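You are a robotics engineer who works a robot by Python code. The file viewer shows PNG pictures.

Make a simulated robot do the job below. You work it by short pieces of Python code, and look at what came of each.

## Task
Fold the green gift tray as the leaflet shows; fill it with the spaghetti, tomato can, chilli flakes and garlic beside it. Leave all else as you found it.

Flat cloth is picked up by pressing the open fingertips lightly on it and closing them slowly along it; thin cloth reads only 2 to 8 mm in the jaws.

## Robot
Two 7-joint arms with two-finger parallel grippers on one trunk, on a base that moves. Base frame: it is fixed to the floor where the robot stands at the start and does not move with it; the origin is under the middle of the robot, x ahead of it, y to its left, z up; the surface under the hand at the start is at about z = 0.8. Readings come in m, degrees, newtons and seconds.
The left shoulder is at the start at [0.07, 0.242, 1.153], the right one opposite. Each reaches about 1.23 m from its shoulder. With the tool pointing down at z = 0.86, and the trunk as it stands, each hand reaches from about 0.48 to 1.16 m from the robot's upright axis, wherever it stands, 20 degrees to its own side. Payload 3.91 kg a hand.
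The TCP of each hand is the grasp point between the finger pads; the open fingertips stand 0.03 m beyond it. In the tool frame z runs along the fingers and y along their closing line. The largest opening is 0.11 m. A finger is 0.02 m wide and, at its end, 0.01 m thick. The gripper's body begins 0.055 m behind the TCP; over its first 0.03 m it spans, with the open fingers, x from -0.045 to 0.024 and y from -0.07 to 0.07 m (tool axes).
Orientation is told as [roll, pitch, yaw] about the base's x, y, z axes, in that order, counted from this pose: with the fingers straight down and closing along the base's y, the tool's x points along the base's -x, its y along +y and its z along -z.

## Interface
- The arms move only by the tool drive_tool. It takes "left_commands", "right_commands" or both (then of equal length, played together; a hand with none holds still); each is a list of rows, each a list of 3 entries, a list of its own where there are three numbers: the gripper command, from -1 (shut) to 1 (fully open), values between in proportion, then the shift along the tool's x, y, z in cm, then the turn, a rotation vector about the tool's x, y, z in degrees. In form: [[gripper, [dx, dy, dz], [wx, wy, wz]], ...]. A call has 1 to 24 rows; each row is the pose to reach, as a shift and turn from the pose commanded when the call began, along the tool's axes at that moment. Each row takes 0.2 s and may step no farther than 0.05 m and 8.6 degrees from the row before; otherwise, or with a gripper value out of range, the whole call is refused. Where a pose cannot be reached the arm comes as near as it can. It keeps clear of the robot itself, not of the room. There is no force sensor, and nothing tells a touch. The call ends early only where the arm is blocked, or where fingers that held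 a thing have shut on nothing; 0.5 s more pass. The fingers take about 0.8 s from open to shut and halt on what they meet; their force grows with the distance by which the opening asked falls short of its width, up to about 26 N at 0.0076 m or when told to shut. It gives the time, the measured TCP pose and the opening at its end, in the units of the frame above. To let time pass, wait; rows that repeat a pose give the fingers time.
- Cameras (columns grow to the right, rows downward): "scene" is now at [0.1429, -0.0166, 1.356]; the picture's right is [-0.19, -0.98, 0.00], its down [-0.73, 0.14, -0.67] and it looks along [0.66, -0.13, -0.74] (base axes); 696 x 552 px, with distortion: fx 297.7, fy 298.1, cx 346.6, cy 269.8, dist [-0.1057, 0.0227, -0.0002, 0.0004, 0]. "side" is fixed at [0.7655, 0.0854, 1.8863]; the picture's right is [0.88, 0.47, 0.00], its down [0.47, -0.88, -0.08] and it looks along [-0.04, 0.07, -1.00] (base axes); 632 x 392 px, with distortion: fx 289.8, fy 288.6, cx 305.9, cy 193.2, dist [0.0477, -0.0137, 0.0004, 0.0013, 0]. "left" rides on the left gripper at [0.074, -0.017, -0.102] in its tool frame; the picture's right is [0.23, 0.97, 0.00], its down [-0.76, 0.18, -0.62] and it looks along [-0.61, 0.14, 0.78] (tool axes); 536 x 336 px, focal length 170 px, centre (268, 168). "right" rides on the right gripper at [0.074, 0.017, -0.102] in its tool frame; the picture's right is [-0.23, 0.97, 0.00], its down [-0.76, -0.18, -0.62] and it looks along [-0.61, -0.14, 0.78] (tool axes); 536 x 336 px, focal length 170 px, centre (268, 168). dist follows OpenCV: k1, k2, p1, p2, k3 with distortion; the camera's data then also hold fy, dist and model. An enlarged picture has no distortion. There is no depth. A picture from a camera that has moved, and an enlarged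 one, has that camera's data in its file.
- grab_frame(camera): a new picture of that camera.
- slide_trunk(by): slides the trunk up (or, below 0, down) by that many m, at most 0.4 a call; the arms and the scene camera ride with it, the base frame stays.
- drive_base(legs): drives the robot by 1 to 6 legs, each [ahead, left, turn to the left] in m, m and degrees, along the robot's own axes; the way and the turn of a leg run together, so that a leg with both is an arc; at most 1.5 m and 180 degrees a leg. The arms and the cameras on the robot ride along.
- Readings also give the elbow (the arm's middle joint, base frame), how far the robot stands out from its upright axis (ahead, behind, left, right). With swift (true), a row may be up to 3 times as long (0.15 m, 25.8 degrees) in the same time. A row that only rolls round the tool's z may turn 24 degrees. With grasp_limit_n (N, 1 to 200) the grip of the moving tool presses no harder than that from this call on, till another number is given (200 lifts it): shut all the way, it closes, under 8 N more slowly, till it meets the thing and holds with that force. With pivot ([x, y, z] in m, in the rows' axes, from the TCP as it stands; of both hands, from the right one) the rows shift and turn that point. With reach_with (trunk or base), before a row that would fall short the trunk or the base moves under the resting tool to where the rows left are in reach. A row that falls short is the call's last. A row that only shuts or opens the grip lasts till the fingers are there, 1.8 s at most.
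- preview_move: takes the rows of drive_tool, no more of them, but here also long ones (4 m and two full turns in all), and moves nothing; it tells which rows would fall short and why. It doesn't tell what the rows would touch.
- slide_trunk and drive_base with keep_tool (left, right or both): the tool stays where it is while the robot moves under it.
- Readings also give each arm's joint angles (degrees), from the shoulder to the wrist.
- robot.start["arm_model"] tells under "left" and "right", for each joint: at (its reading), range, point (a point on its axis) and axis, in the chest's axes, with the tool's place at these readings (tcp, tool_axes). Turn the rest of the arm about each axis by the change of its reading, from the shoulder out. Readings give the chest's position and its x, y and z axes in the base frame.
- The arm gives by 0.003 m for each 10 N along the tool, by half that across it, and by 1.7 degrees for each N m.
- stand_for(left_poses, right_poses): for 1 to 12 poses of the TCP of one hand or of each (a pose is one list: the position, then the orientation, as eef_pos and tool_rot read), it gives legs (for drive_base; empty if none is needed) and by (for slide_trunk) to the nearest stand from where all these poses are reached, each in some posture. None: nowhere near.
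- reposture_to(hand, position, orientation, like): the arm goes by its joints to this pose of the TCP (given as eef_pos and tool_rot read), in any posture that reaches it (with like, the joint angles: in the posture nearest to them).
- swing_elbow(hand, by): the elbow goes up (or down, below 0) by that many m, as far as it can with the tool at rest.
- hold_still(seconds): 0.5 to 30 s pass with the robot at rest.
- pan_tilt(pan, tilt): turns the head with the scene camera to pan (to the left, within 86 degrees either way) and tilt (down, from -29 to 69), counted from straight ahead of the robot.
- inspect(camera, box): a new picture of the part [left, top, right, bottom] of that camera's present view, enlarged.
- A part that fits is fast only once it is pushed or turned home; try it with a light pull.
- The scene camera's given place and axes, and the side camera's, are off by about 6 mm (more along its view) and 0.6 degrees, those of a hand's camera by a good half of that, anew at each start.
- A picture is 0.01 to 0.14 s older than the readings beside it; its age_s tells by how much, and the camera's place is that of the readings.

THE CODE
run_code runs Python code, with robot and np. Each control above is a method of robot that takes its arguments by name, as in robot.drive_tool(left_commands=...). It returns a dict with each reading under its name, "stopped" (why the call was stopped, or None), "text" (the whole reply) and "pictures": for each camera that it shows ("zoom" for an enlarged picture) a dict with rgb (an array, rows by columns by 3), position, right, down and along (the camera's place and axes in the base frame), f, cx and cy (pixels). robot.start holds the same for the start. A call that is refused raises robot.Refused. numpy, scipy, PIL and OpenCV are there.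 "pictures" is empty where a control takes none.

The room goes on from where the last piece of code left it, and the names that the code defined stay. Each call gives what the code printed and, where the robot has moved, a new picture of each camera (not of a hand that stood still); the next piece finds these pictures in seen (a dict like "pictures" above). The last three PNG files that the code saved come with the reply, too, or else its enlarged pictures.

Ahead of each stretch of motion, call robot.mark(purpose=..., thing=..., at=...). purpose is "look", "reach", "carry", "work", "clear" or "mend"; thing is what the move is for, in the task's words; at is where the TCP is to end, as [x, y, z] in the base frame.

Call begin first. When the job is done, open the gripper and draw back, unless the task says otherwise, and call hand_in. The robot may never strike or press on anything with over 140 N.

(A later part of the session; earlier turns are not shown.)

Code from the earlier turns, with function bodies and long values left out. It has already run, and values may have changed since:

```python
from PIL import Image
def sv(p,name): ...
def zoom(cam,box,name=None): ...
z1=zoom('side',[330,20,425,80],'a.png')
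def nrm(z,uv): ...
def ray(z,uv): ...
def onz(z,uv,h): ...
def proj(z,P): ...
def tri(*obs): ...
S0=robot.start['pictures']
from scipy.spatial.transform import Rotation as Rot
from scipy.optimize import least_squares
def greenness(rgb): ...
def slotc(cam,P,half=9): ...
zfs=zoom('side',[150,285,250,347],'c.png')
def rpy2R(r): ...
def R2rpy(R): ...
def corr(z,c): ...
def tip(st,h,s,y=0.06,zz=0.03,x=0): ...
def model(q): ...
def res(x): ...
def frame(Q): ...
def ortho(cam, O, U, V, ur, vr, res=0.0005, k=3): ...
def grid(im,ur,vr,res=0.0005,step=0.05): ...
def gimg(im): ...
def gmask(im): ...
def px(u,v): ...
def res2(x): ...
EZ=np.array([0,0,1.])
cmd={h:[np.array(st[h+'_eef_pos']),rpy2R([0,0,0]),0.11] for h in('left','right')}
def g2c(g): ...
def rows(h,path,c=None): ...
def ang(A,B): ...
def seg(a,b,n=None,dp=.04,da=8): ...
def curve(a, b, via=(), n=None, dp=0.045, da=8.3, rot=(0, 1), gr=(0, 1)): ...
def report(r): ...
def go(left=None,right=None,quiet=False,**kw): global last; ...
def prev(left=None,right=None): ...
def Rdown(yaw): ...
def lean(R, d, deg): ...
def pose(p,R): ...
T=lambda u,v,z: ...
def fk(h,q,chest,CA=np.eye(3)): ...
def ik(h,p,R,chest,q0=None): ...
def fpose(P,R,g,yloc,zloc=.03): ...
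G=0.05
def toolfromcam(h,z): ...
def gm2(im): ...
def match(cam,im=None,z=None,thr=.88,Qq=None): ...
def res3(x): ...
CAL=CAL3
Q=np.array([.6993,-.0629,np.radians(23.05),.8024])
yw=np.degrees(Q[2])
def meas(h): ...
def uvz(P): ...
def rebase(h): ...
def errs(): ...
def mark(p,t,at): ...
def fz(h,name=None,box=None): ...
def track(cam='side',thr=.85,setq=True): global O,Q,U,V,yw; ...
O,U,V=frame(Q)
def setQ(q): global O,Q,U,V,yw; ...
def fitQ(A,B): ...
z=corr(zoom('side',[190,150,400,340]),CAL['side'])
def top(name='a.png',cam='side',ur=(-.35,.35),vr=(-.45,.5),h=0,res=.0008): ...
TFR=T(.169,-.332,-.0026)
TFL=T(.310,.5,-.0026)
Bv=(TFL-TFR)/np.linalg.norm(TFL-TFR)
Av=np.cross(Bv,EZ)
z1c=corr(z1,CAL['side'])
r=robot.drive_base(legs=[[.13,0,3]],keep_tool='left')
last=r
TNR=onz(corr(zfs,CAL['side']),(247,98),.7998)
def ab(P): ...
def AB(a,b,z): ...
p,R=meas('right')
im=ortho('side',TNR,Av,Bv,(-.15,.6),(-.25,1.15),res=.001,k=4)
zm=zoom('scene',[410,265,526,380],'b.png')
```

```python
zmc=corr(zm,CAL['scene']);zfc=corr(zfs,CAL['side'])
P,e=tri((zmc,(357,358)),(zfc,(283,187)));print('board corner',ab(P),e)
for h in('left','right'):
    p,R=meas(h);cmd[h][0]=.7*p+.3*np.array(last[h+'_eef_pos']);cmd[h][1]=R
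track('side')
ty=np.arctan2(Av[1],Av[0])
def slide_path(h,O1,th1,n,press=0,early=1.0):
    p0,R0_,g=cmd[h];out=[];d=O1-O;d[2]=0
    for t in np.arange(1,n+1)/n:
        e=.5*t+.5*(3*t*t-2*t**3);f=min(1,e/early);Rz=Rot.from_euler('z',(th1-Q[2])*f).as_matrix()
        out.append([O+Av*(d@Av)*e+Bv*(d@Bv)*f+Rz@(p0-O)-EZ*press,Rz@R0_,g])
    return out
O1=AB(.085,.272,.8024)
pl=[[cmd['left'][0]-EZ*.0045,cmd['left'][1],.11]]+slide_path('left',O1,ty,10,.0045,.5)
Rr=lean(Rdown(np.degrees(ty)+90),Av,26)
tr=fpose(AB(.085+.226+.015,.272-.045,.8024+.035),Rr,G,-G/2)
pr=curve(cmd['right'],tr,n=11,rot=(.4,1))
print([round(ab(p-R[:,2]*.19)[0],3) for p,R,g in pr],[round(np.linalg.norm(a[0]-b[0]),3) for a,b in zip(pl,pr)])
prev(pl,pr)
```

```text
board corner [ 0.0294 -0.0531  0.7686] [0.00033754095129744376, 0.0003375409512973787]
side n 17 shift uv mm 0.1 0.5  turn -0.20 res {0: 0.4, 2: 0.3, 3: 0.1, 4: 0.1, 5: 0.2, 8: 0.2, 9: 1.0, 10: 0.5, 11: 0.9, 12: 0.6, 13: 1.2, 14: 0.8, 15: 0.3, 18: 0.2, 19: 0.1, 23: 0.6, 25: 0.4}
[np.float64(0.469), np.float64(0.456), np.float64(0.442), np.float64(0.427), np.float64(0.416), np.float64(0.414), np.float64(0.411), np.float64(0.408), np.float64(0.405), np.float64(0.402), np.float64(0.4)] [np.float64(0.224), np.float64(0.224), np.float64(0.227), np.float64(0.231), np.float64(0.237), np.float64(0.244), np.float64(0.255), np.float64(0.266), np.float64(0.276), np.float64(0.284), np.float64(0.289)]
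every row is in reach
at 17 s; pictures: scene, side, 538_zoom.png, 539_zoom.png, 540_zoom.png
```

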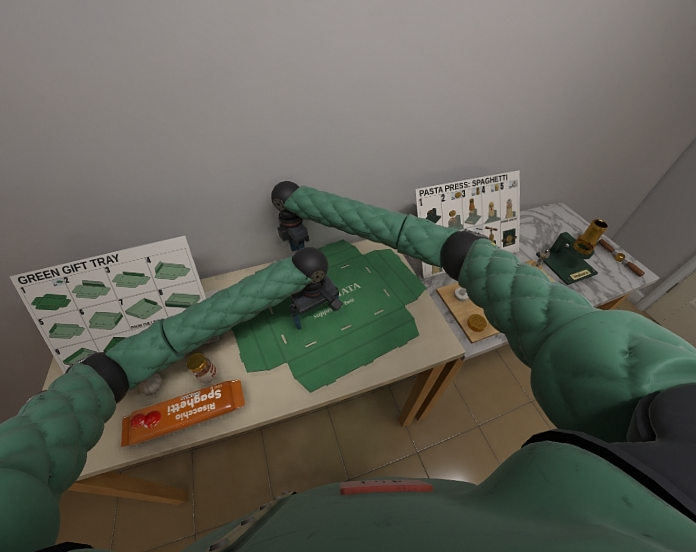

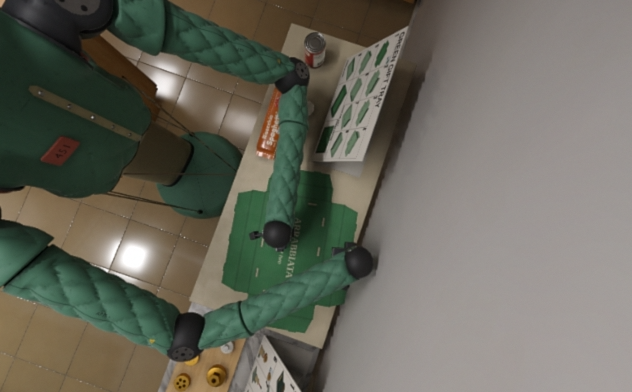

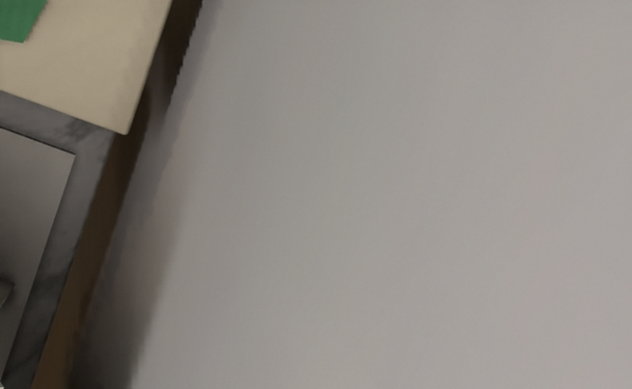

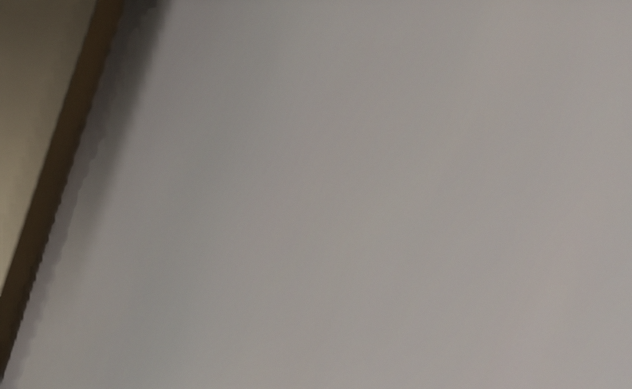

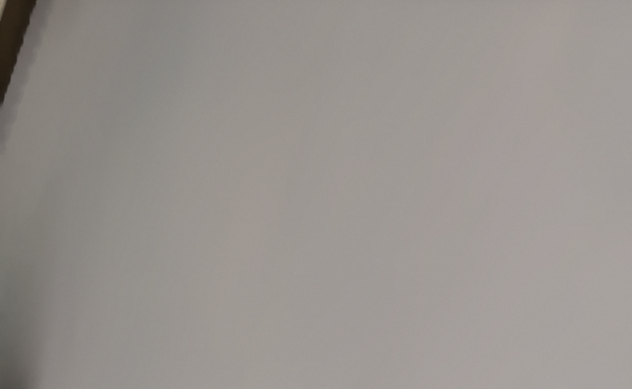

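```python
mark('mend','green gift tray',pl[-1][0])
r=go(pl,pr)
setQ(np.r_[O1[:2],ty]);track('side');errs();print(ab(O),yw)
top(ur=(-.3,.3),vr=(-.4,.45))
```

```text
left [ 0.5263 -0.0517  0.8323] err mm [ 1.6 -0.8  4.3] rot [0.0, -0.2, 13.8] aerr 0.2 gap 0.11 [38.9, 23.6, -78.5, 122.2, 43.3, -103.1, 100.0]
right [ 0.8051 -0.1101  0.8743] err mm [ 1.2  0.7 -1. ] rot [26.0, 0.0, 99.1] aerr 0.1 gap 0.0503 [60.5, 33.0, -77.4, 89.5, 84.5, -103.0, -41.2]
t 20.5 chest [0.0863, -0.0003, 1.3313] stopped None
side n 16 shift uv mm 2.5 -0.9  turn 0.32 res {0: 0.2, 1: 0.2, 2: 0.0, 3: 0.1, 4: 0.1, 5: 0.1, 8: 0.1, 9: 0.4, 10: 0.4, 11: 0.2, 12: 0.5, 18: 0.4, 19: 0.1, 20: 0.2, 21: 0.2, 25: 0.2}
left cam err uvz mm [ 1.8 -1.   4.8] rot [-0.07 -0.4  -0.12] tcp uvz [-0.0347  0.0589  0.0305]
right cam err uvz mm [ 0.6  1.3 -0.6] rot [-0.07 -0.04  0.17] tcp uvz [ 0.2295 -0.0441  0.0724]
[0.0875 0.2711 0.8024] 9.549605135098934
at 21 s; pictures: scene, right, left, side, a.png
```

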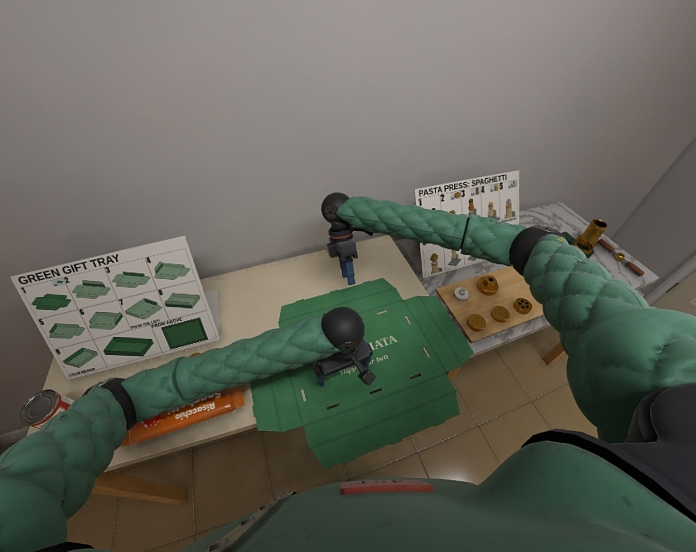

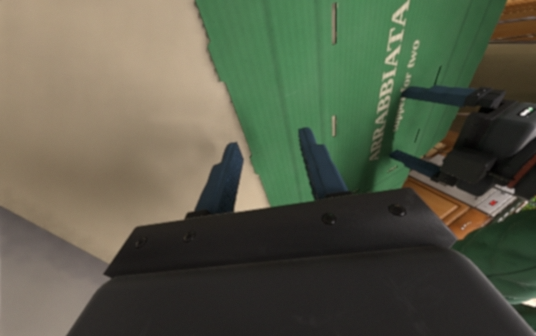

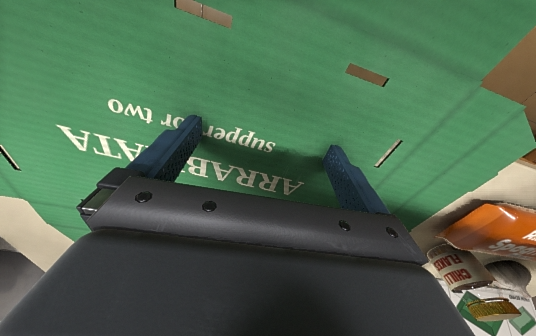

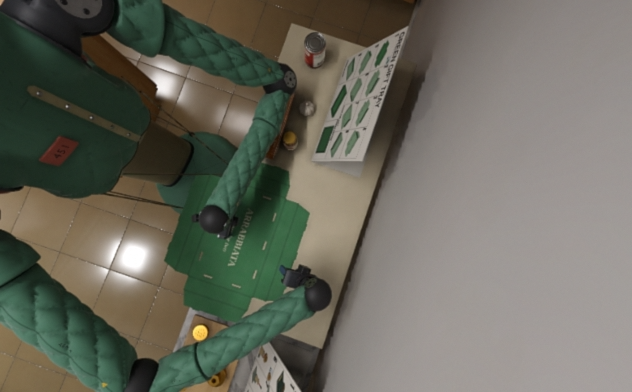

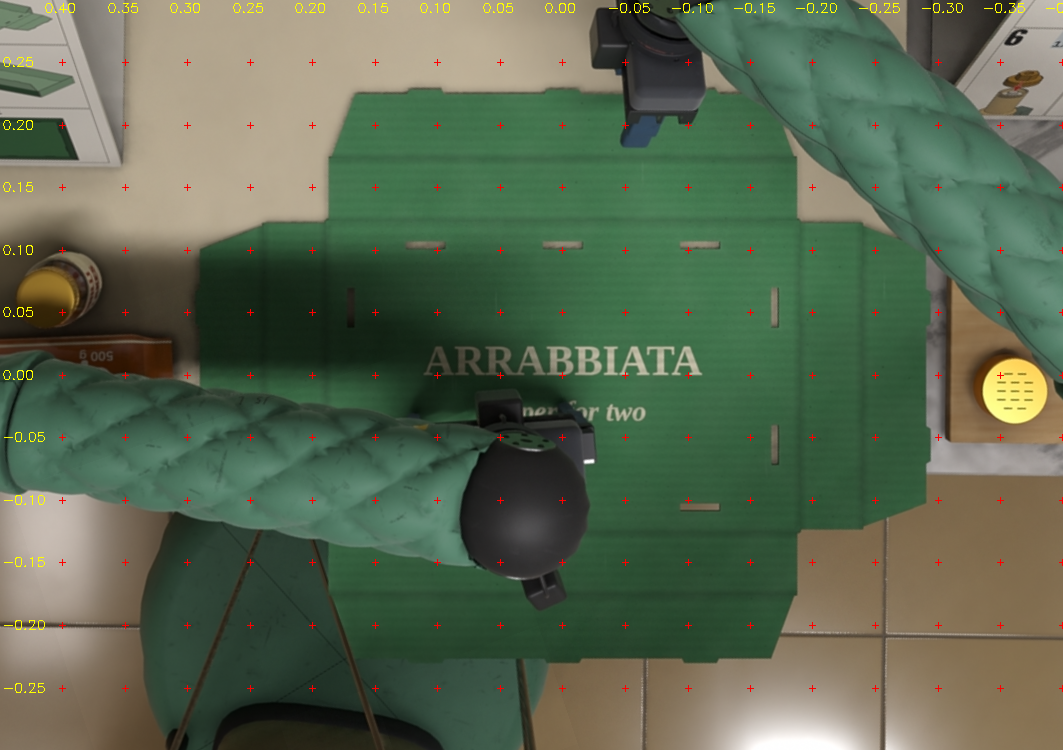

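```python
Rl=Rdown(yw-90);hold=[T(-.064,.058,.03-.0045),Rl,.09]
up=[cmd['left'][0]+EZ*.014,cmd['left'][1],.11];ab_=[hold[0]+EZ*.013,Rl,.09]
def rot_about(ps,P,axis,deg):
    M=Rot.from_rotvec(axis*np.radians(deg)).as_matrix();return [P+M@(ps[0]-P),M@ps[1],ps[2]]
piv=T(-.086,0,-.0026)
tilt=lambda deg:rot_about(hold,piv,-V,deg)
print(uvz(rot_about([T(.226,0,0),Rl,0],piv,-V,5)[0]))
pl=[up]+curve(up,ab_,via=[(up[0]+ab_[0])/2+EZ*.015],da=8.55)+seg(ab_,hold,2)+[tilt(2),tilt(4),tilt(5.5)]
Rr=lean(Rdown(yw+90),U,26);VF=-.045
tr=fpose(T(.234,VF,.006),Rr,G,-G/2)
pr=[cmd['right']]*(len(pl)-5)+seg(cmd['right'],tr,5)
print(len(pl));r=prev(pl,pr)
if 'every row' in r['text']:
    mark('reach','green gift tray, far flap',tr[0]);r=go(pl,pr);errs();fz('right','a.png',[130,60,400,230])
```

```text
[ 0.2246 -0.      0.0272]
20
every row is in reach
left [ 0.4942 -0.0584  0.8352] err mm [-1.  -0.5  5.3] rot [4.9, -0.1, -80.5] aerr 0.6 gap 0.089 [56.5, 22.7, -99.3, 125.5, 47.0, -92.8, 22.6]
right [ 0.7994 -0.1103  0.8444] err mm [-0.3  0.8 -1.9] rot [26.0, 0.0, 99.2] aerr 0.3 gap 0.0503 [58.9, 32.6, -78.1, 88.5, 82.9, -101.4, -42.2]
t 24.9 chest [0.0867, -0.0004, 1.3308] stopped None
left cam err uvz mm [-1.  -0.1  5. ] rot [ 0.61 -0.16  0.22] tcp uvz [-0.0678  0.0579  0.0325]
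right cam err uvz mm [-0.1  1.3 -0.7] rot [-0.02 -0.1   0.31] tcp uvz [ 0.2246 -0.0437  0.0432]
at 25 s; pictures: scene, right, left, side, a.png
```

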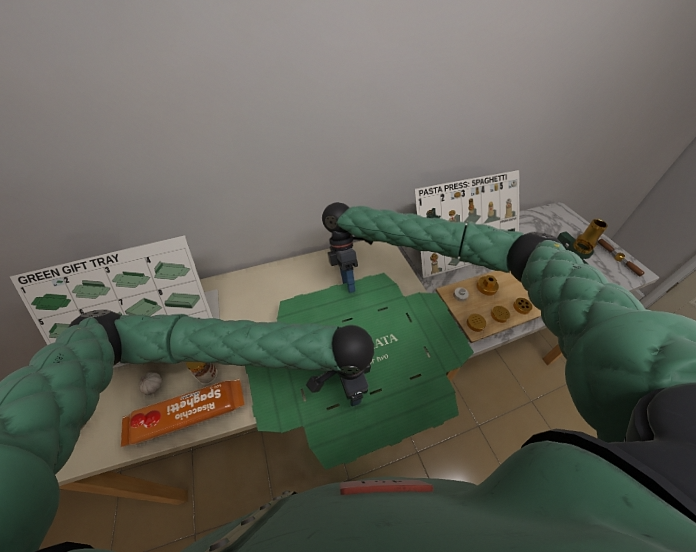

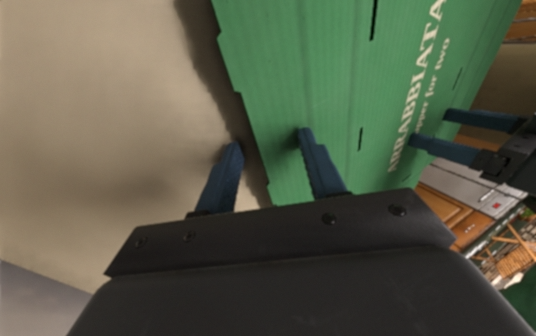

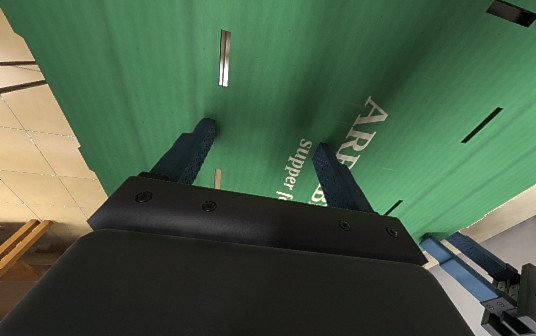

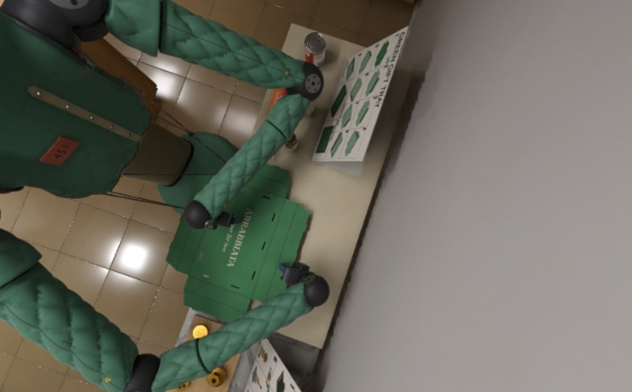

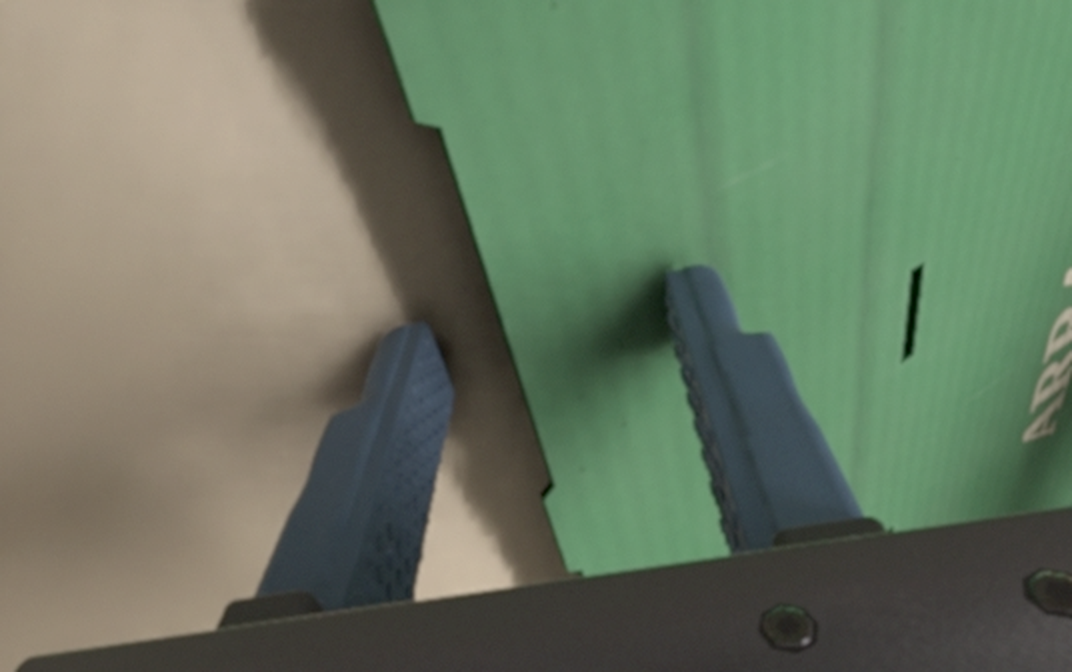

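```python
def onplane(z,uv,P,n):
    d=ray(z,uv);p=np.array(z['position']);return p+d*((P-p)@n)/(d@n)
z=corr(fz('right',None,[130,60,400,230]),CAL['right'])
for uv,v in(((440,128),-.095),((551,484),-.0145),((541,496),-.0128)):
    print(uvz(onplane(z,np.array(uv)/2,T(0,v,0),V)))
print('slot',uvz(onplane(z,np.array((913,311))/2,T(0,0,0),V)))
zoom('scene',[260,250,420,340],'a.png');
```

```text
[ 0.2256 -0.095   0.0339]
[ 0.2245 -0.0145  0.0267]
[ 0.2277 -0.0128  0.0269]
slot [0.103  0.     0.0163]
at 25 s; pictures: a.png
```

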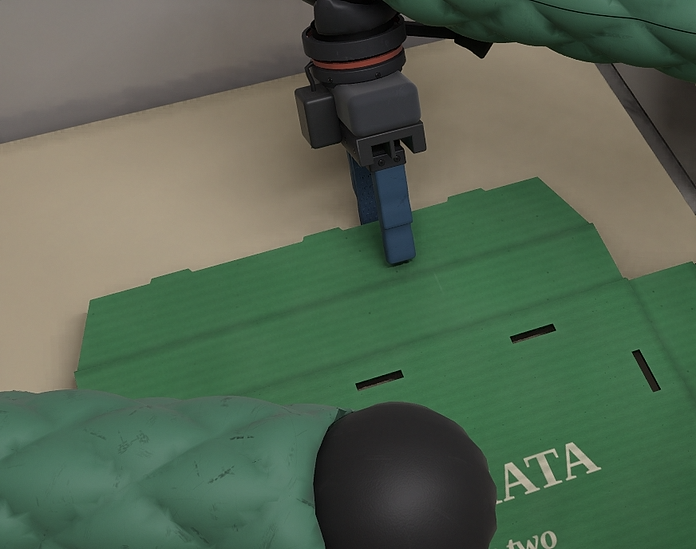

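```python
L1=.05;L2=.0512;HT=.0013
def padpt(th,ph,be,e=.014):
    t=np.radians(th);ps=np.radians(th+ph);b=np.radians(be)
    B=np.array([L1*np.cos(t),-HT+L1*np.sin(t)]);dr=np.array([np.cos(ps),np.sin(ps)]);no=np.array([np.sin(ps),-np.cos(ps)])
    if th+ph<90-be: return B+dr*L2+no*HT-e*np.array([np.sin(b),np.cos(b)])
    return B+dr*(L2-e)+no*HT
class Wall:
    def __init__(s,n,a,off,yaw): s.n=n;s.t=np.cross(EZ,n);s.A=O+n*a;s.off=off;s.R=Rdown(yaw);s.sg=np.sign(s.R[:,1]@n)
    def P(s,sz): return s.A+s.t*s.off+s.n*sz[0]+EZ*sz[1]
    def outer(s,sz,be,g): return fpose(s.P(sz),lean(s.R,s.n,be),g,s.sg*(g/2+.0007))
    def inner(s,sz,be,g): return fpose(s.P(sz),lean(s.R,s.n,be),g,-s.sg*(g/2+.0007))
    def sz(s,P): return np.array([(P-s.A)@s.n,P[2]-s.A[2],(P-s.A)@s.t])
WF=Wall(U,.125,VF,yw+90)
pr=[WF.outer((.2185-.125,.0116),26,G),WF.outer((.2165-.125,.012),26,G)]
K=[(8,15,26),(12,28,22),(16,42,16),(20,56,10),(30,62,5),(45,66,0),(60,70,0),(75,73,0),(90,75,0)]
for k in K: print(k,padpt(*k));pr.append(WF.outer(padpt(*k),k[2],G))
pl=[tilt(5.5),tilt(3),tilt(0)]
mark('work','green gift tray, far wall',pr[-1][0])
r=go(pl,pr);errs();z=fz('right','a.png',[100,0,460,226]);zs2=zoom('scene',[260,250,420,340],'b.png')
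```

```text
(8, 15, 26) [0.091  0.0119]
(12, 28, 22) [0.0837 0.028 ]
(16, 42, 16) [0.0724 0.0418]
(20, 56, 10) [0.0582 0.0514]
(30, 62, 5) [0.0433 0.0609]
(45, 66, 0) [0.0232 0.0693]
(60, 70, 0) [0.0021 0.0713]
(75, 73, 0) [-0.0179  0.0678]
(90, 75, 0) [-0.0356  0.0596]
left [ 0.4967 -0.0584  0.8324] err mm [-1.2 -0.9  4.5] rot [0.0, 0.1, -80.7] aerr 0.3 gap 0.0904 [56.0, 23.4, -97.5, 123.8, 52.1, -90.8, 20.0]
right [ 0.6414 -0.137   0.893 ] err mm [0.4 0.9 1. ] rot [-0.4, -0.3, 99.5] aerr 0.5 gap 0.0506 [53.6, 48.6, -78.9, 124.7, 60.5, -89.1, -23.9]
t 27.5 chest [0.0845, -0.0006, 1.3315] stopped None
left cam err uvz mm [-1.  -1.6  5.5] rot [-0.09  0.01  0.19] tcp uvz [-0.065   0.0564  0.031 ]
right cam err uvz mm [-0.6  0.7 -0.3] rot [ 0.23 -0.2   0.07] tcp uvz [ 0.0631 -0.0443  0.0893]
at 28 s; pictures: scene, right, left, side, a.png, b.png
```

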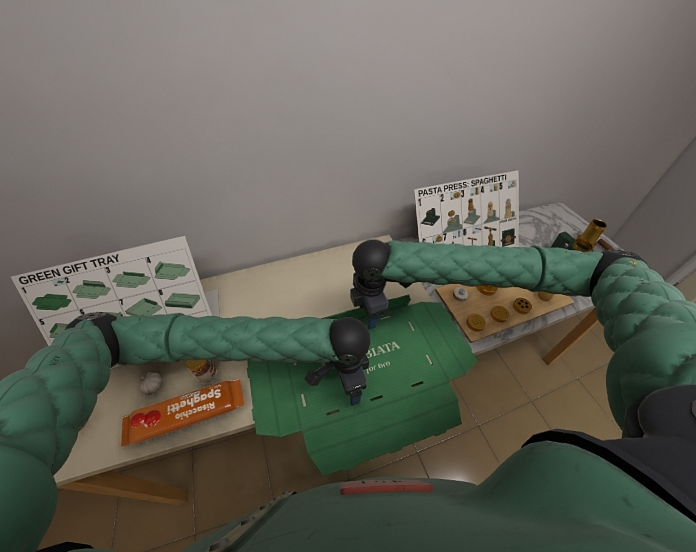

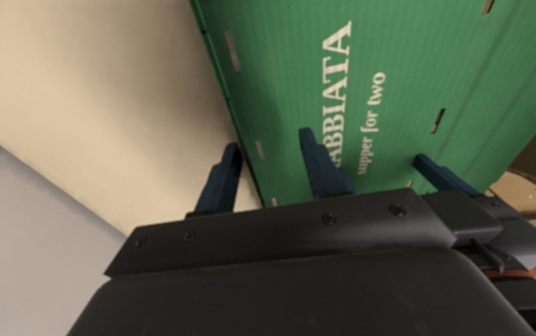

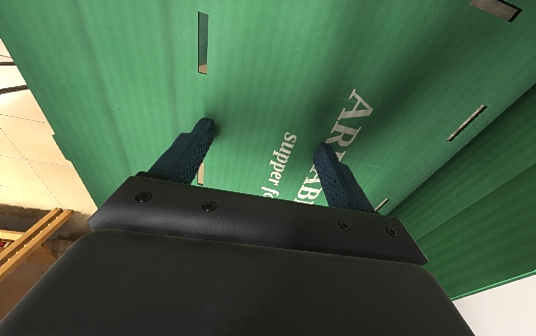

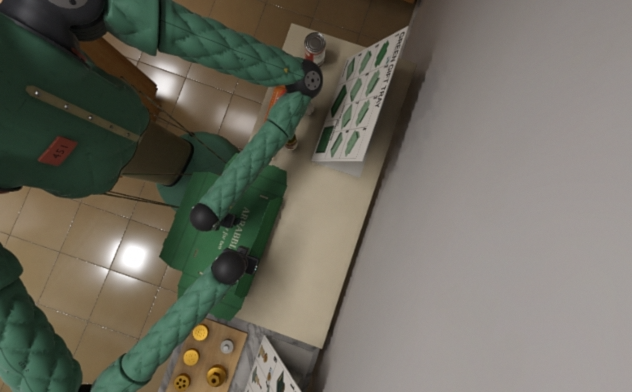

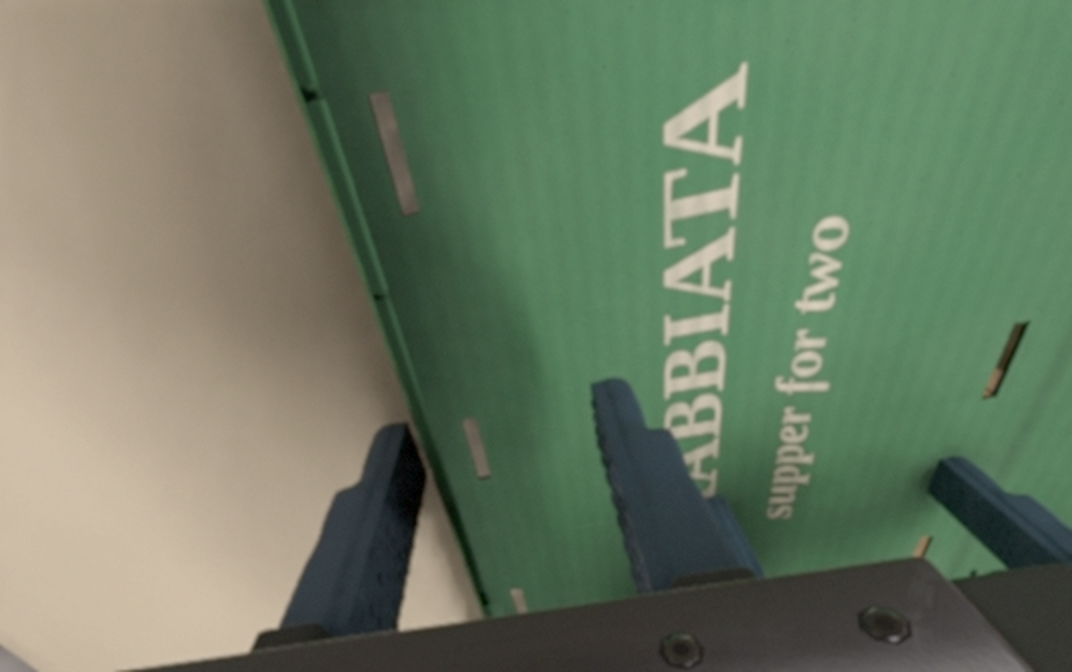

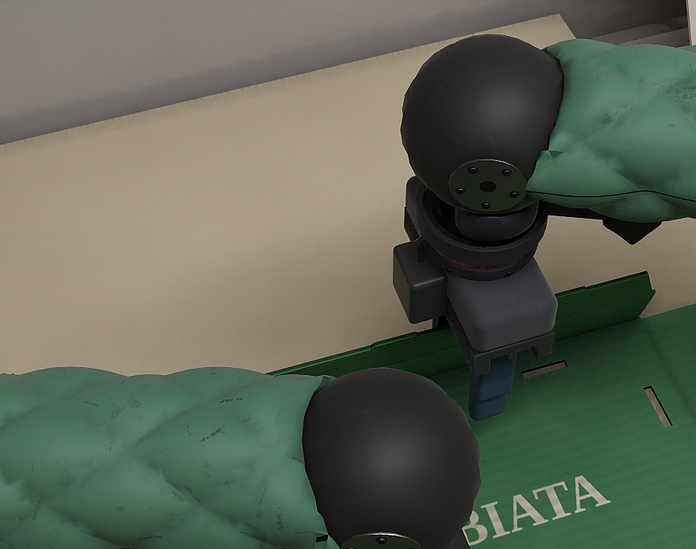

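```python
z=corr(zs2,CAL['scene'])
zq=corr(zoom('scene',[235,280,495,486],'a.png'),CAL['scene'])
zside=corr(zoom('side',[150,155,330,335],'b.png'),CAL['side'])
for uv in((545,370),(657,406),(640,318)):print(uvz(onz(z,uv,.8024)))
zl_=corr(seen['left'],CAL['left'])
for uv in((203,43),(467,123),(496,9)):print(uvz(onz(zl_,uv,.8024)))
```

```text
[ 0.0831 -0.1118  0.    ]
[ 0.0326 -0.1697  0.    ]
[ 0.0999 -0.192   0.    ]
[-0.1195  0.1155  0.    ]
[0.0913 0.1093 0.    ]
[0.0431 0.1687 0.    ]
at 28 s; pictures: a.png, b.png
```

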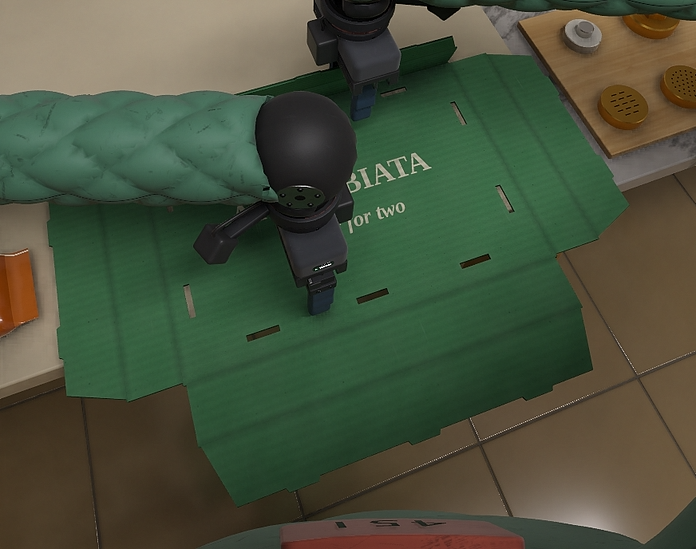

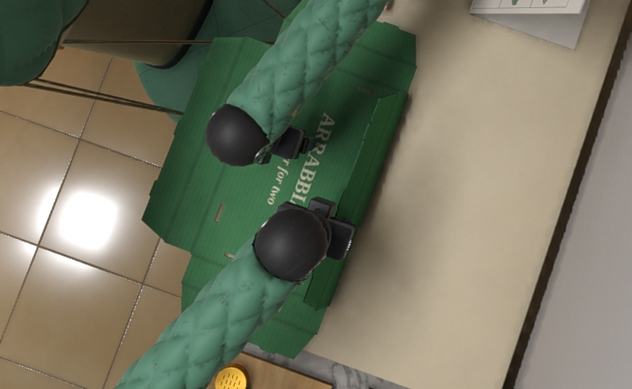

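```python
fitQ([(.105,-.11),(.055,-.17),(-.105,.11),(.105,.11),(.055,.17)],[onz(z,(545,370),.8024),onz(z,(657,406),.8024)]+[onz(zl_,uv,.8024) for uv in((203,43),(467,123),(496,9))])
track('side');track('scene',setq=False);print(ab(O),yw)
WF=Wall(U,.125,VF,yw+90)
Cc=WF.sz(onplane(z,(646,272),T(0,-.166,0),V));Bc=WF.sz(onplane(z,(655,291),T(0,-.187,0),V));print(Cc,Bc)
P,e=tri((z,(646,272)),(zside,(305,301)));print('C',WF.sz(P),e)
P,e=tri((z,(655,291)),(zside,(327,309)));print('B',WF.sz(P),e)
zr_=corr(fz('right',None,[100,0,460,226]),CAL['right'])
for uv,v in(((310,96),-.1245),((379,297),-.0955)):print(WF.sz(onplane(zr_,np.array(uv)/2,T(0,v,0),V)))
p,R=meas('right');print('pad',WF.sz(p+R@[0,-.0257,.03]));errs()
z3_=zoom('scene',[375,280,435,328]);z4_=zoom('side',[215,275,285,320])
Image.fromarray((255*(z3_['rgb']/255.)**.6).astype(np.uint8)).save('a.png');Image.fromarray((255*(z4_['rgb']/255.)**.6).astype(np.uint8)).save('b.png')
```

```text
fit [ 0.553  -0.1052  0.1345] 7.705629432968352 [ 0.7  0.4 -0.7 -0.3  0.6 -0.2 -0.2 -1.  -0.4  1.1]
side n 8 shift uv mm 0.2 -0.7  turn 0.11 res {0: 0.2, 2: 0.1, 3: 0.1, 7: 0.2, 8: 0.2, 11: 0.4, 18: 0.3, 19: 0.4}
scene n 10 shift uv mm 0.1 0.5  turn 0.07 res {4: 0.5, 5: 0.4, 8: 0.6, 15: 0.7, 18: 0.9, 19: 0.4, 20: 0.6, 23: 9.4, 24: 6.5, 26: 0.4}
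[0.0701 0.2721 0.8024] 7.818193231934413
[-0.0278  0.0938 -0.166 ] [-0.0138  0.0475 -0.187 ]
C [-0.0278  0.0938 -0.165 ] [0.0009525201235546594, 0.0009525201235547448]
B [-0.0001  0.0256 -0.1916] [0.00547613127458741, 0.005476131274587181]
[-0.0241  0.0713 -0.1245]
[-0.0319  0.097  -0.0955]
pad [-0.0174  0.0594 -0.0421]
left cam err uvz mm [-0.9 -1.6  5.5] rot [-0.09  0.01  0.19] tcp uvz [-0.0492  0.0539  0.031 ]
right cam err uvz mm [-0.6  0.7 -0.3] rot [ 0.23 -0.2   0.07] tcp uvz [ 0.0818 -0.0429  0.0893]
at 28 s; pictures: a.png, b.png
```

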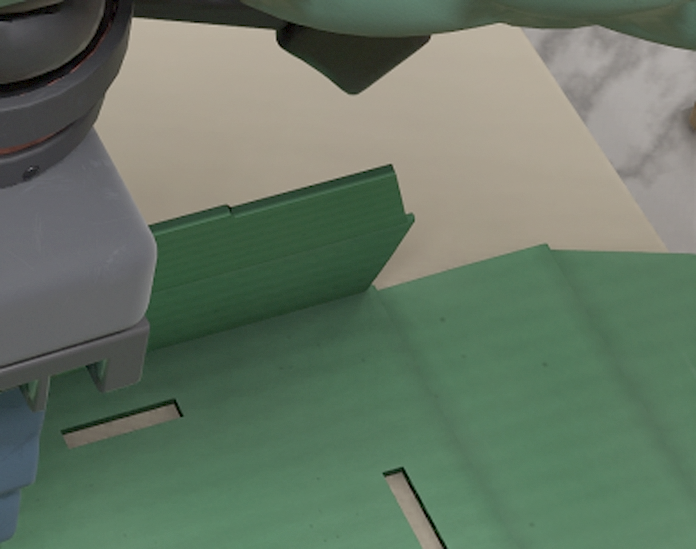

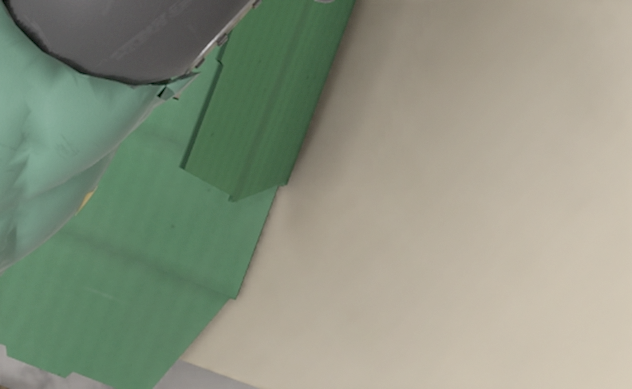

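```python
def pinch(W,th,ps,g,d=.018):
    t=np.radians(th);p=np.radians(ps);B=np.array([L1*np.cos(t),-HT+L1*np.sin(t)])
    return fpose(W.P(B+d*np.array([np.cos(p),np.sin(p)])),lean(W.R,W.n,90-ps),g,0)
WF=Wall(U,.125,-.11,yw+90)
a=pinch(WF,100,100,.03)
pr=curve(cmd['right'],a,via=[cmd['right'][0]+U*.025],n=4,gr=(.6,1))+[pinch(WF,100,100,.004)]
for ps in np.linspace(100,162,9)[1:]: pr.append(pinch(WF,np.interp(ps,[100,130],[100,93]),ps,.004))
r=prev(right=pr)
if 'every row' in r['text']:
    mark('work','green gift tray, far wall',pr[-1][0]);r=go(right=pr);errs()
    z3_=zoom('scene',[330,265,450,360]);z4_=zoom('side',[200,250,300,330])
    Image.fromarray((255*(z3_['rgb']/255.)**.6).astype(np.uint8)).save('a.png');Image.fromarray((255*(z4_['rgb']/255.)**.6).astype(np.uint8)).save('b.png')
```

```text
every row is in reach
left [ 0.497  -0.0586  0.8324] err mm [-0.9 -1.1  4.5] rot [0.0, 0.1, -80.6] aerr 0.2 gap 0.0911 [56.0, 23.6, -97.4, 123.7, 52.2, -90.6, 19.8]
right [ 0.6436 -0.2038  0.8678] err mm [-0.7  0.6  1.9] rot [-71.5, 0.0, 97.6] aerr 0.5 gap 0.0052 [29.4, 59.9, -80.7, 130.2, -37.2, -65.3, 6.2]
t 31.5 chest [0.0824, -0.0013, 1.3325] stopped None
left cam err uvz mm [-0.5 -1.7  5.1] rot [ 0.03 -0.03  0.04] tcp uvz [-0.0488  0.0538  0.0306]
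right cam err uvz mm [-0.6  2.9  1.6] rot [-0.4   0.15  0.02] tcp uvz [ 0.0762 -0.1071  0.0651]
at 32 s; pictures: scene, right, side, a.png, b.png
```

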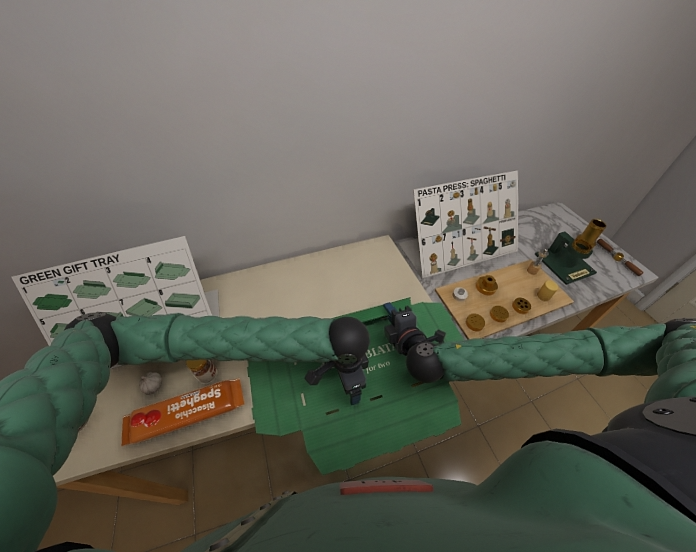

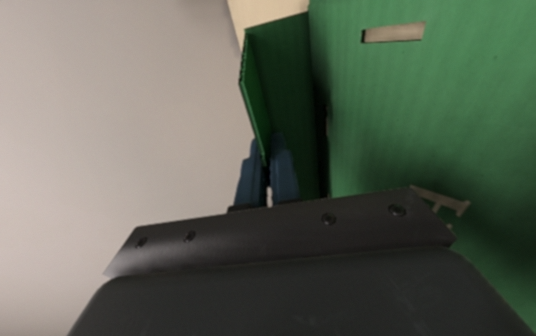

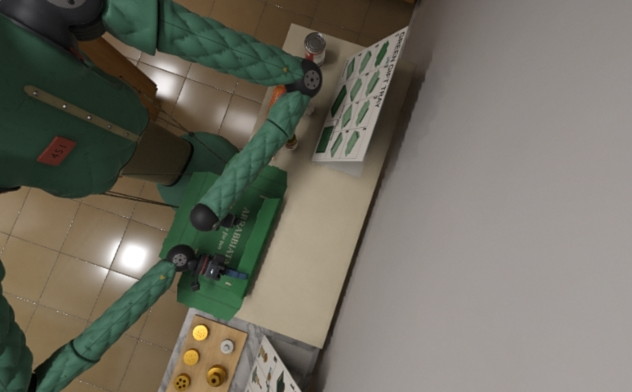

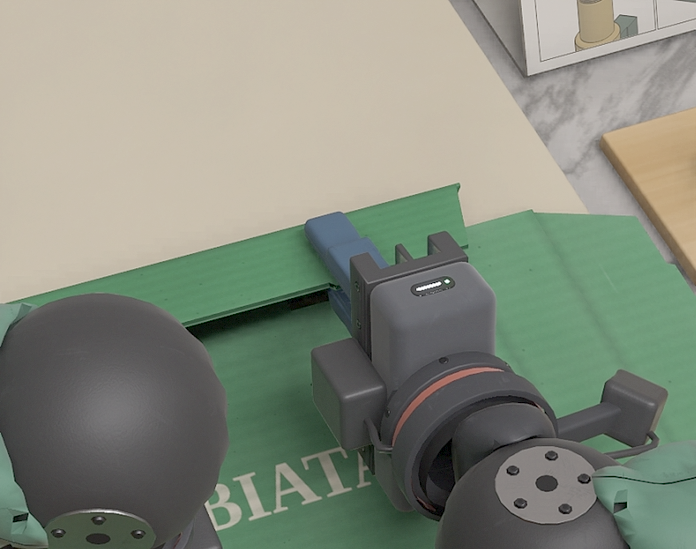

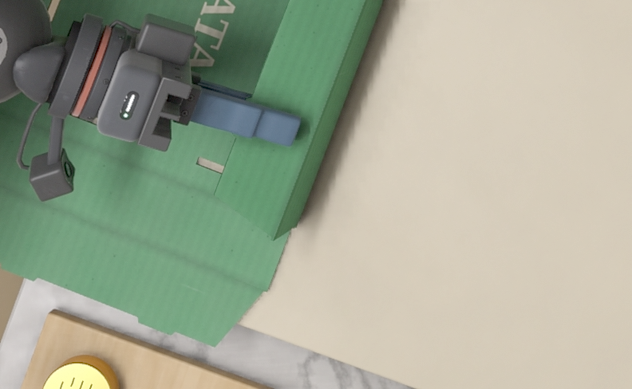

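```python
def angles(W,Bp,Cp):
    B=W.sz(Bp);C=W.sz(Cp);th=np.degrees(np.arctan2(B[1]+HT,B[0]));ps=np.degrees(np.arctan2(C[1]-B[1],C[0]-B[0]))%360
    print('B',B,'C',C,'th %.0f ps %.0f ph %.0f'%(th,ps,ps-th))
a_=corr(z3_,CAL['scene']);b_=corr(z4_,CAL['side'])
angles(WF,tri((a_,(458,184)),(b_,(276,240)))[0],tri((a_,(468,246)),(b_,(214,195)))[0])
p0,R0_,_=cmd['right'];zt_=R0_[:,2];yo=R0_[:,1]*WF.sg
pr=[[p0+yo*.004,R0_,.02],[p0+yo*.009-zt_*.004,R0_,.036],[p0+yo*.013-zt_*.018,R0_,.04],[p0+yo*.018-zt_*.042,R0_,.04]]
r=prev(right=pr)
def shots(b1=[330,265,450,360],b2=[200,250,300,330]):
    global a_,b_
    z3_=zoom('scene',b1);z4_=zoom('side',b2);a_=corr(z3_,CAL['scene']);b_=corr(z4_,CAL['side'])
    Image.fromarray((255*(z3_['rgb']/255.)**.6).astype(np.uint8)).save('a.png');Image.fromarray((255*(z4_['rgb']/255.)**.6).astype(np.uint8)).save('b.png')
if 'every row' in r['text']:
    mark('work','green gift tray, far wall',pr[-1][0]);r=go(right=pr);shots()
```

```text
B [-0.0067  0.0453 -0.1894] C [-0.0557  0.0672 -0.1678] th 98 ps 156 ph 58
every row is in reach
left [ 0.4971 -0.0585  0.8324] err mm [-0.8 -1.   4.5] rot [0.0, 0.0, -80.6] aerr 0.1 gap 0.091 [56.0, 23.6, -97.4, 123.7, 52.1, -90.6, 19.9]
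right [ 0.611  -0.2097  0.8953] err mm [ 0.7 -0.6 -0.7] rot [-72.0, 0.0, 97.8] aerr 0.0 gap 0.0403 [28.7, 62.6, -81.6, 135.4, -38.6, -68.1, 5.6]
t 33.0 chest [0.0829, -0.0013, 1.3325] stopped None
at 33 s; pictures: scene, right, side, a.png, b.png
```

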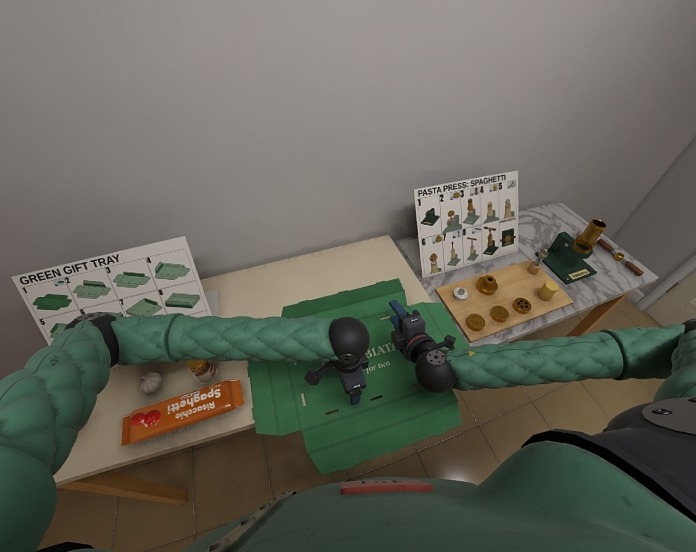

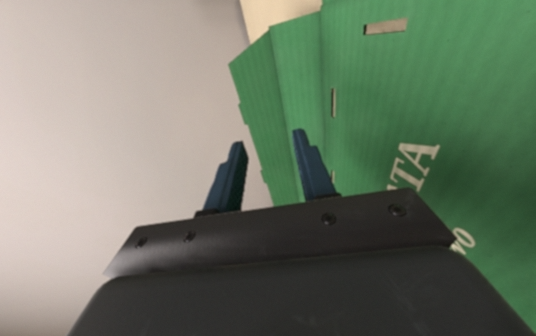

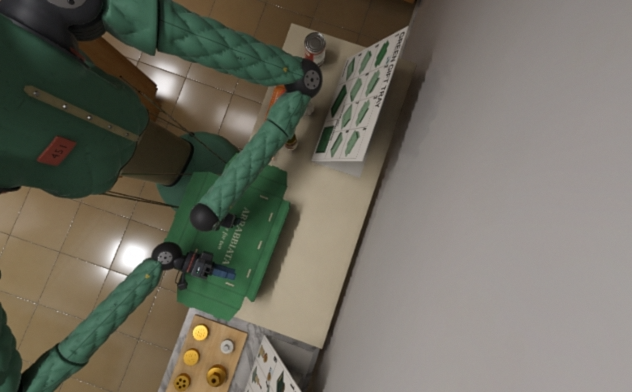

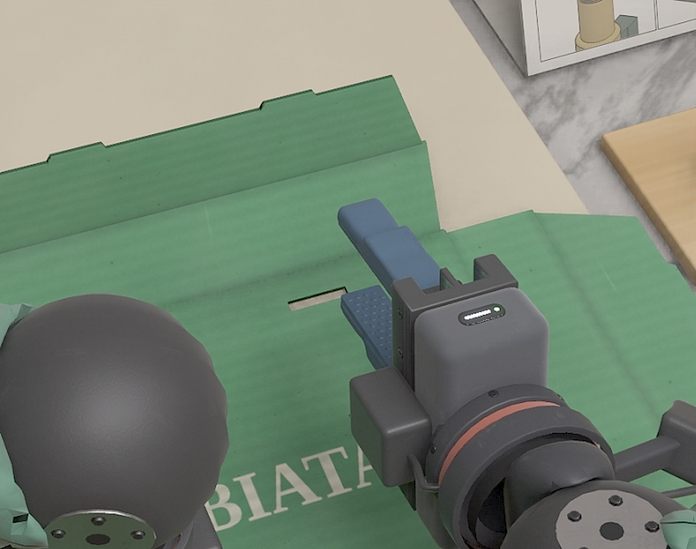

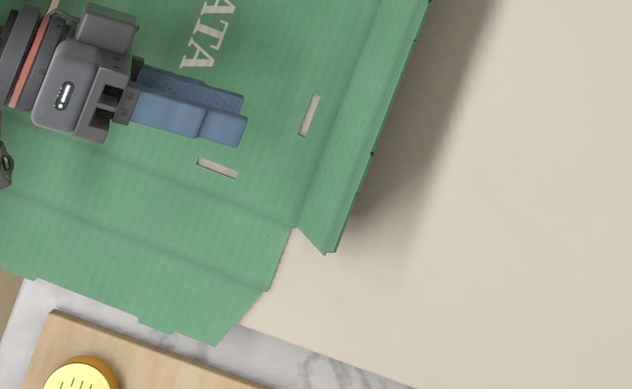

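```python
angles(WF,tri((a_,(426,142)),(b_,(323,254)))[0],tri((a_,(392,77)),(b_,(333,252)))[0])
zr_=corr(seen['right'],CAL['right'])
angles(WF,onplane(zr_,(270,26),T(0,-.187,0),V),onplane(zr_,(229,65),T(0,-.166,0),V))
track('side',setq=False);errs()
fz('right','a.png',[190,0,430,150]);
```

```text
B [ 0.0276  0.0392 -0.1887] C [ 0.0376  0.0879 -0.168 ] th 56 ps 78 ph 23
B [ 0.0041  0.0447 -0.187 ] C [ 0.0338  0.087  -0.166 ] th 85 ps 55 ph -30
side n 12 shift uv mm -0.6 -0.7  turn -0.44 res {0: 0.2, 2: 0.1, 3: 0.1, 4: 0.0, 5: 0.0, 7: 0.1, 8: 0.0, 9: 1.1, 11: 0.5, 12: 3.4, 20: 0.1, 24: 10.2}
left cam err uvz mm [-0.5 -1.7  5.1] rot [ 0.03 -0.03  0.04] tcp uvz [-0.0488  0.0538  0.0306]
right cam err uvz mm [-0.2  1.3 -1.3] rot [ 0.01 -0.   -0.15] tcp uvz [ 0.0421 -0.1087  0.0923]
at 33 s; pictures: a.png
```

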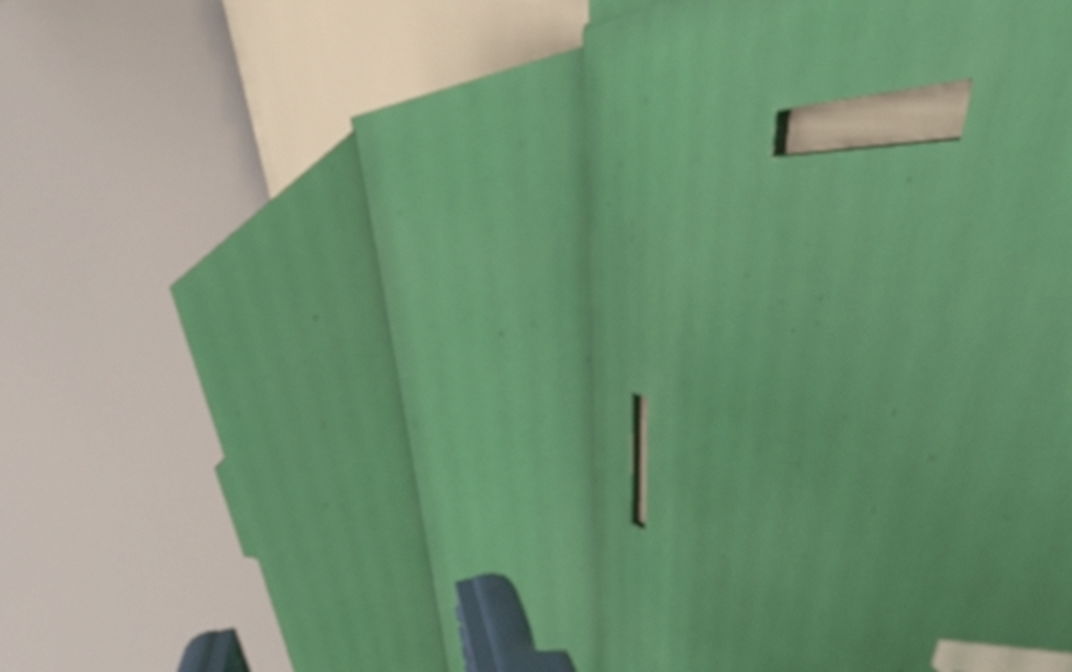

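```python
track('side')
RHO=.0045;YC=.0055
def innerpt(th,ph,d0=.049):
    t=np.radians(th);ps=np.radians(th+ph)
    B=np.array([L1*np.cos(t),-HT+L1*np.sin(t)]);dr=np.array([np.cos(ps),np.sin(ps)]);no=np.array([np.sin(ps),-np.cos(ps)])
    if ps<=np.pi: return B+dr*(d0-RHO*max(0,ps-np.pi/2))+no*(HT+RHO)+[YC,-RHO]
    return B+dr*(d0-RHO*np.pi/2-YC)+no*HT
WF=Wall(U,.125,0,yw+90);G2=.048
K=[(60,26),(70,31),(80,36),(90,43),(96,53),(98,65),(96,78)]
for k in K:print(k,innerpt(*k))
a=WF.inner((.058,.106),0,G2)
pr=curve(cmd['right'],a,via=[cmd['right'][0]+EZ*.05,a[0]+EZ*.02-U*.02],da=8.5)+[WF.inner((.060,.092),0,G2),WF.inner((.055,.083),0,G2)]+[WF.inner(innerpt(*k),0,G2) for k in K]
print([np.round(WF.sz(p+R@[0,.03,.03])[:2],3).tolist() for p,R,g in pr[:13]])
r=prev(right=pr)
if 'every row' in r['text']:
    hold=[hold[0]-EZ*.0025,hold[1],hold[2]]
    mark('mend','green gift tray, far wall',pr[-1][0]);r=go([hold],pr);errs();shots([300,255,440,360],[200,230,320,330]);track('side',setq=False);fz('right','c.png',[100,0,460,226])
```

```text
side n 12 shift uv mm -0.6 -0.7  turn -0.44 res {0: 0.2, 2: 0.1, 3: 0.1, 4: 0.0, 5: 0.1, 7: 0.1, 8: 0.0, 9: 1.1, 11: 0.4, 12: 3.4, 20: 0.1, 24: 10.2}
(60, 26) [0.0397 0.086 ]
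(70, 31) [0.0191 0.0895]
(80, 36) [-0.0012  0.0882]
(90, 43) [-0.0214  0.0815]
(96, 53) [-0.0348  0.0717]
(98, 65) [-0.0411  0.0619]
(96, 78) [-0.0413  0.0541]
[[-0.062, 0.067], [-0.055, 0.077], [-0.046, 0.085], [-0.034, 0.091], [-0.021, 0.097], [-0.008, 0.101], [0.006, 0.105], [0.019, 0.108], [0.032, 0.109], [0.044, 0.109], [0.053, 0.106], [0.055, 0.092], [0.05, 0.083]]
every row is in reach
left [ 0.4971 -0.0585  0.8324] err mm [-0.8 -1.   7. ] rot [0.0, 0.0, -80.4] aerr 0.1 gap 0.091 [56.0, 23.4, -97.4, 123.7, 52.1, -90.8, 20.0]
right [ 0.6584 -0.0921  0.8893] err mm [-2.   0.7  2.8] rot [0.7, -0.2, 97.5] aerr 0.7 gap 0.0471 [51.1, 42.3, -75.1, 120.7, 59.9, -93.4, -22.1]
t 37.5 chest [0.0831, -0.0001, 1.3308] stopped None
left cam err uvz mm [-0.5 -1.7  7.6] rot [ 0.02 -0.06  0.03] tcp uvz [-0.0486  0.0542  0.0306]
right cam err uvz mm [-1.8  1.8  4.2] rot [-0.58 -0.27 -0.2 ] tcp uvz [0.1067 0.0018 0.0883]
side n 8 shift uv mm 0.1 -0.0  turn -0.05 res {0: 0.3, 2: 0.1, 7: 0.1, 8: 0.0, 11: 0.1, 18: 0.3, 19: 0.5, 20: 0.6}
at 37 s; pictures: scene, right, side, a.png, b.png, c.png
```

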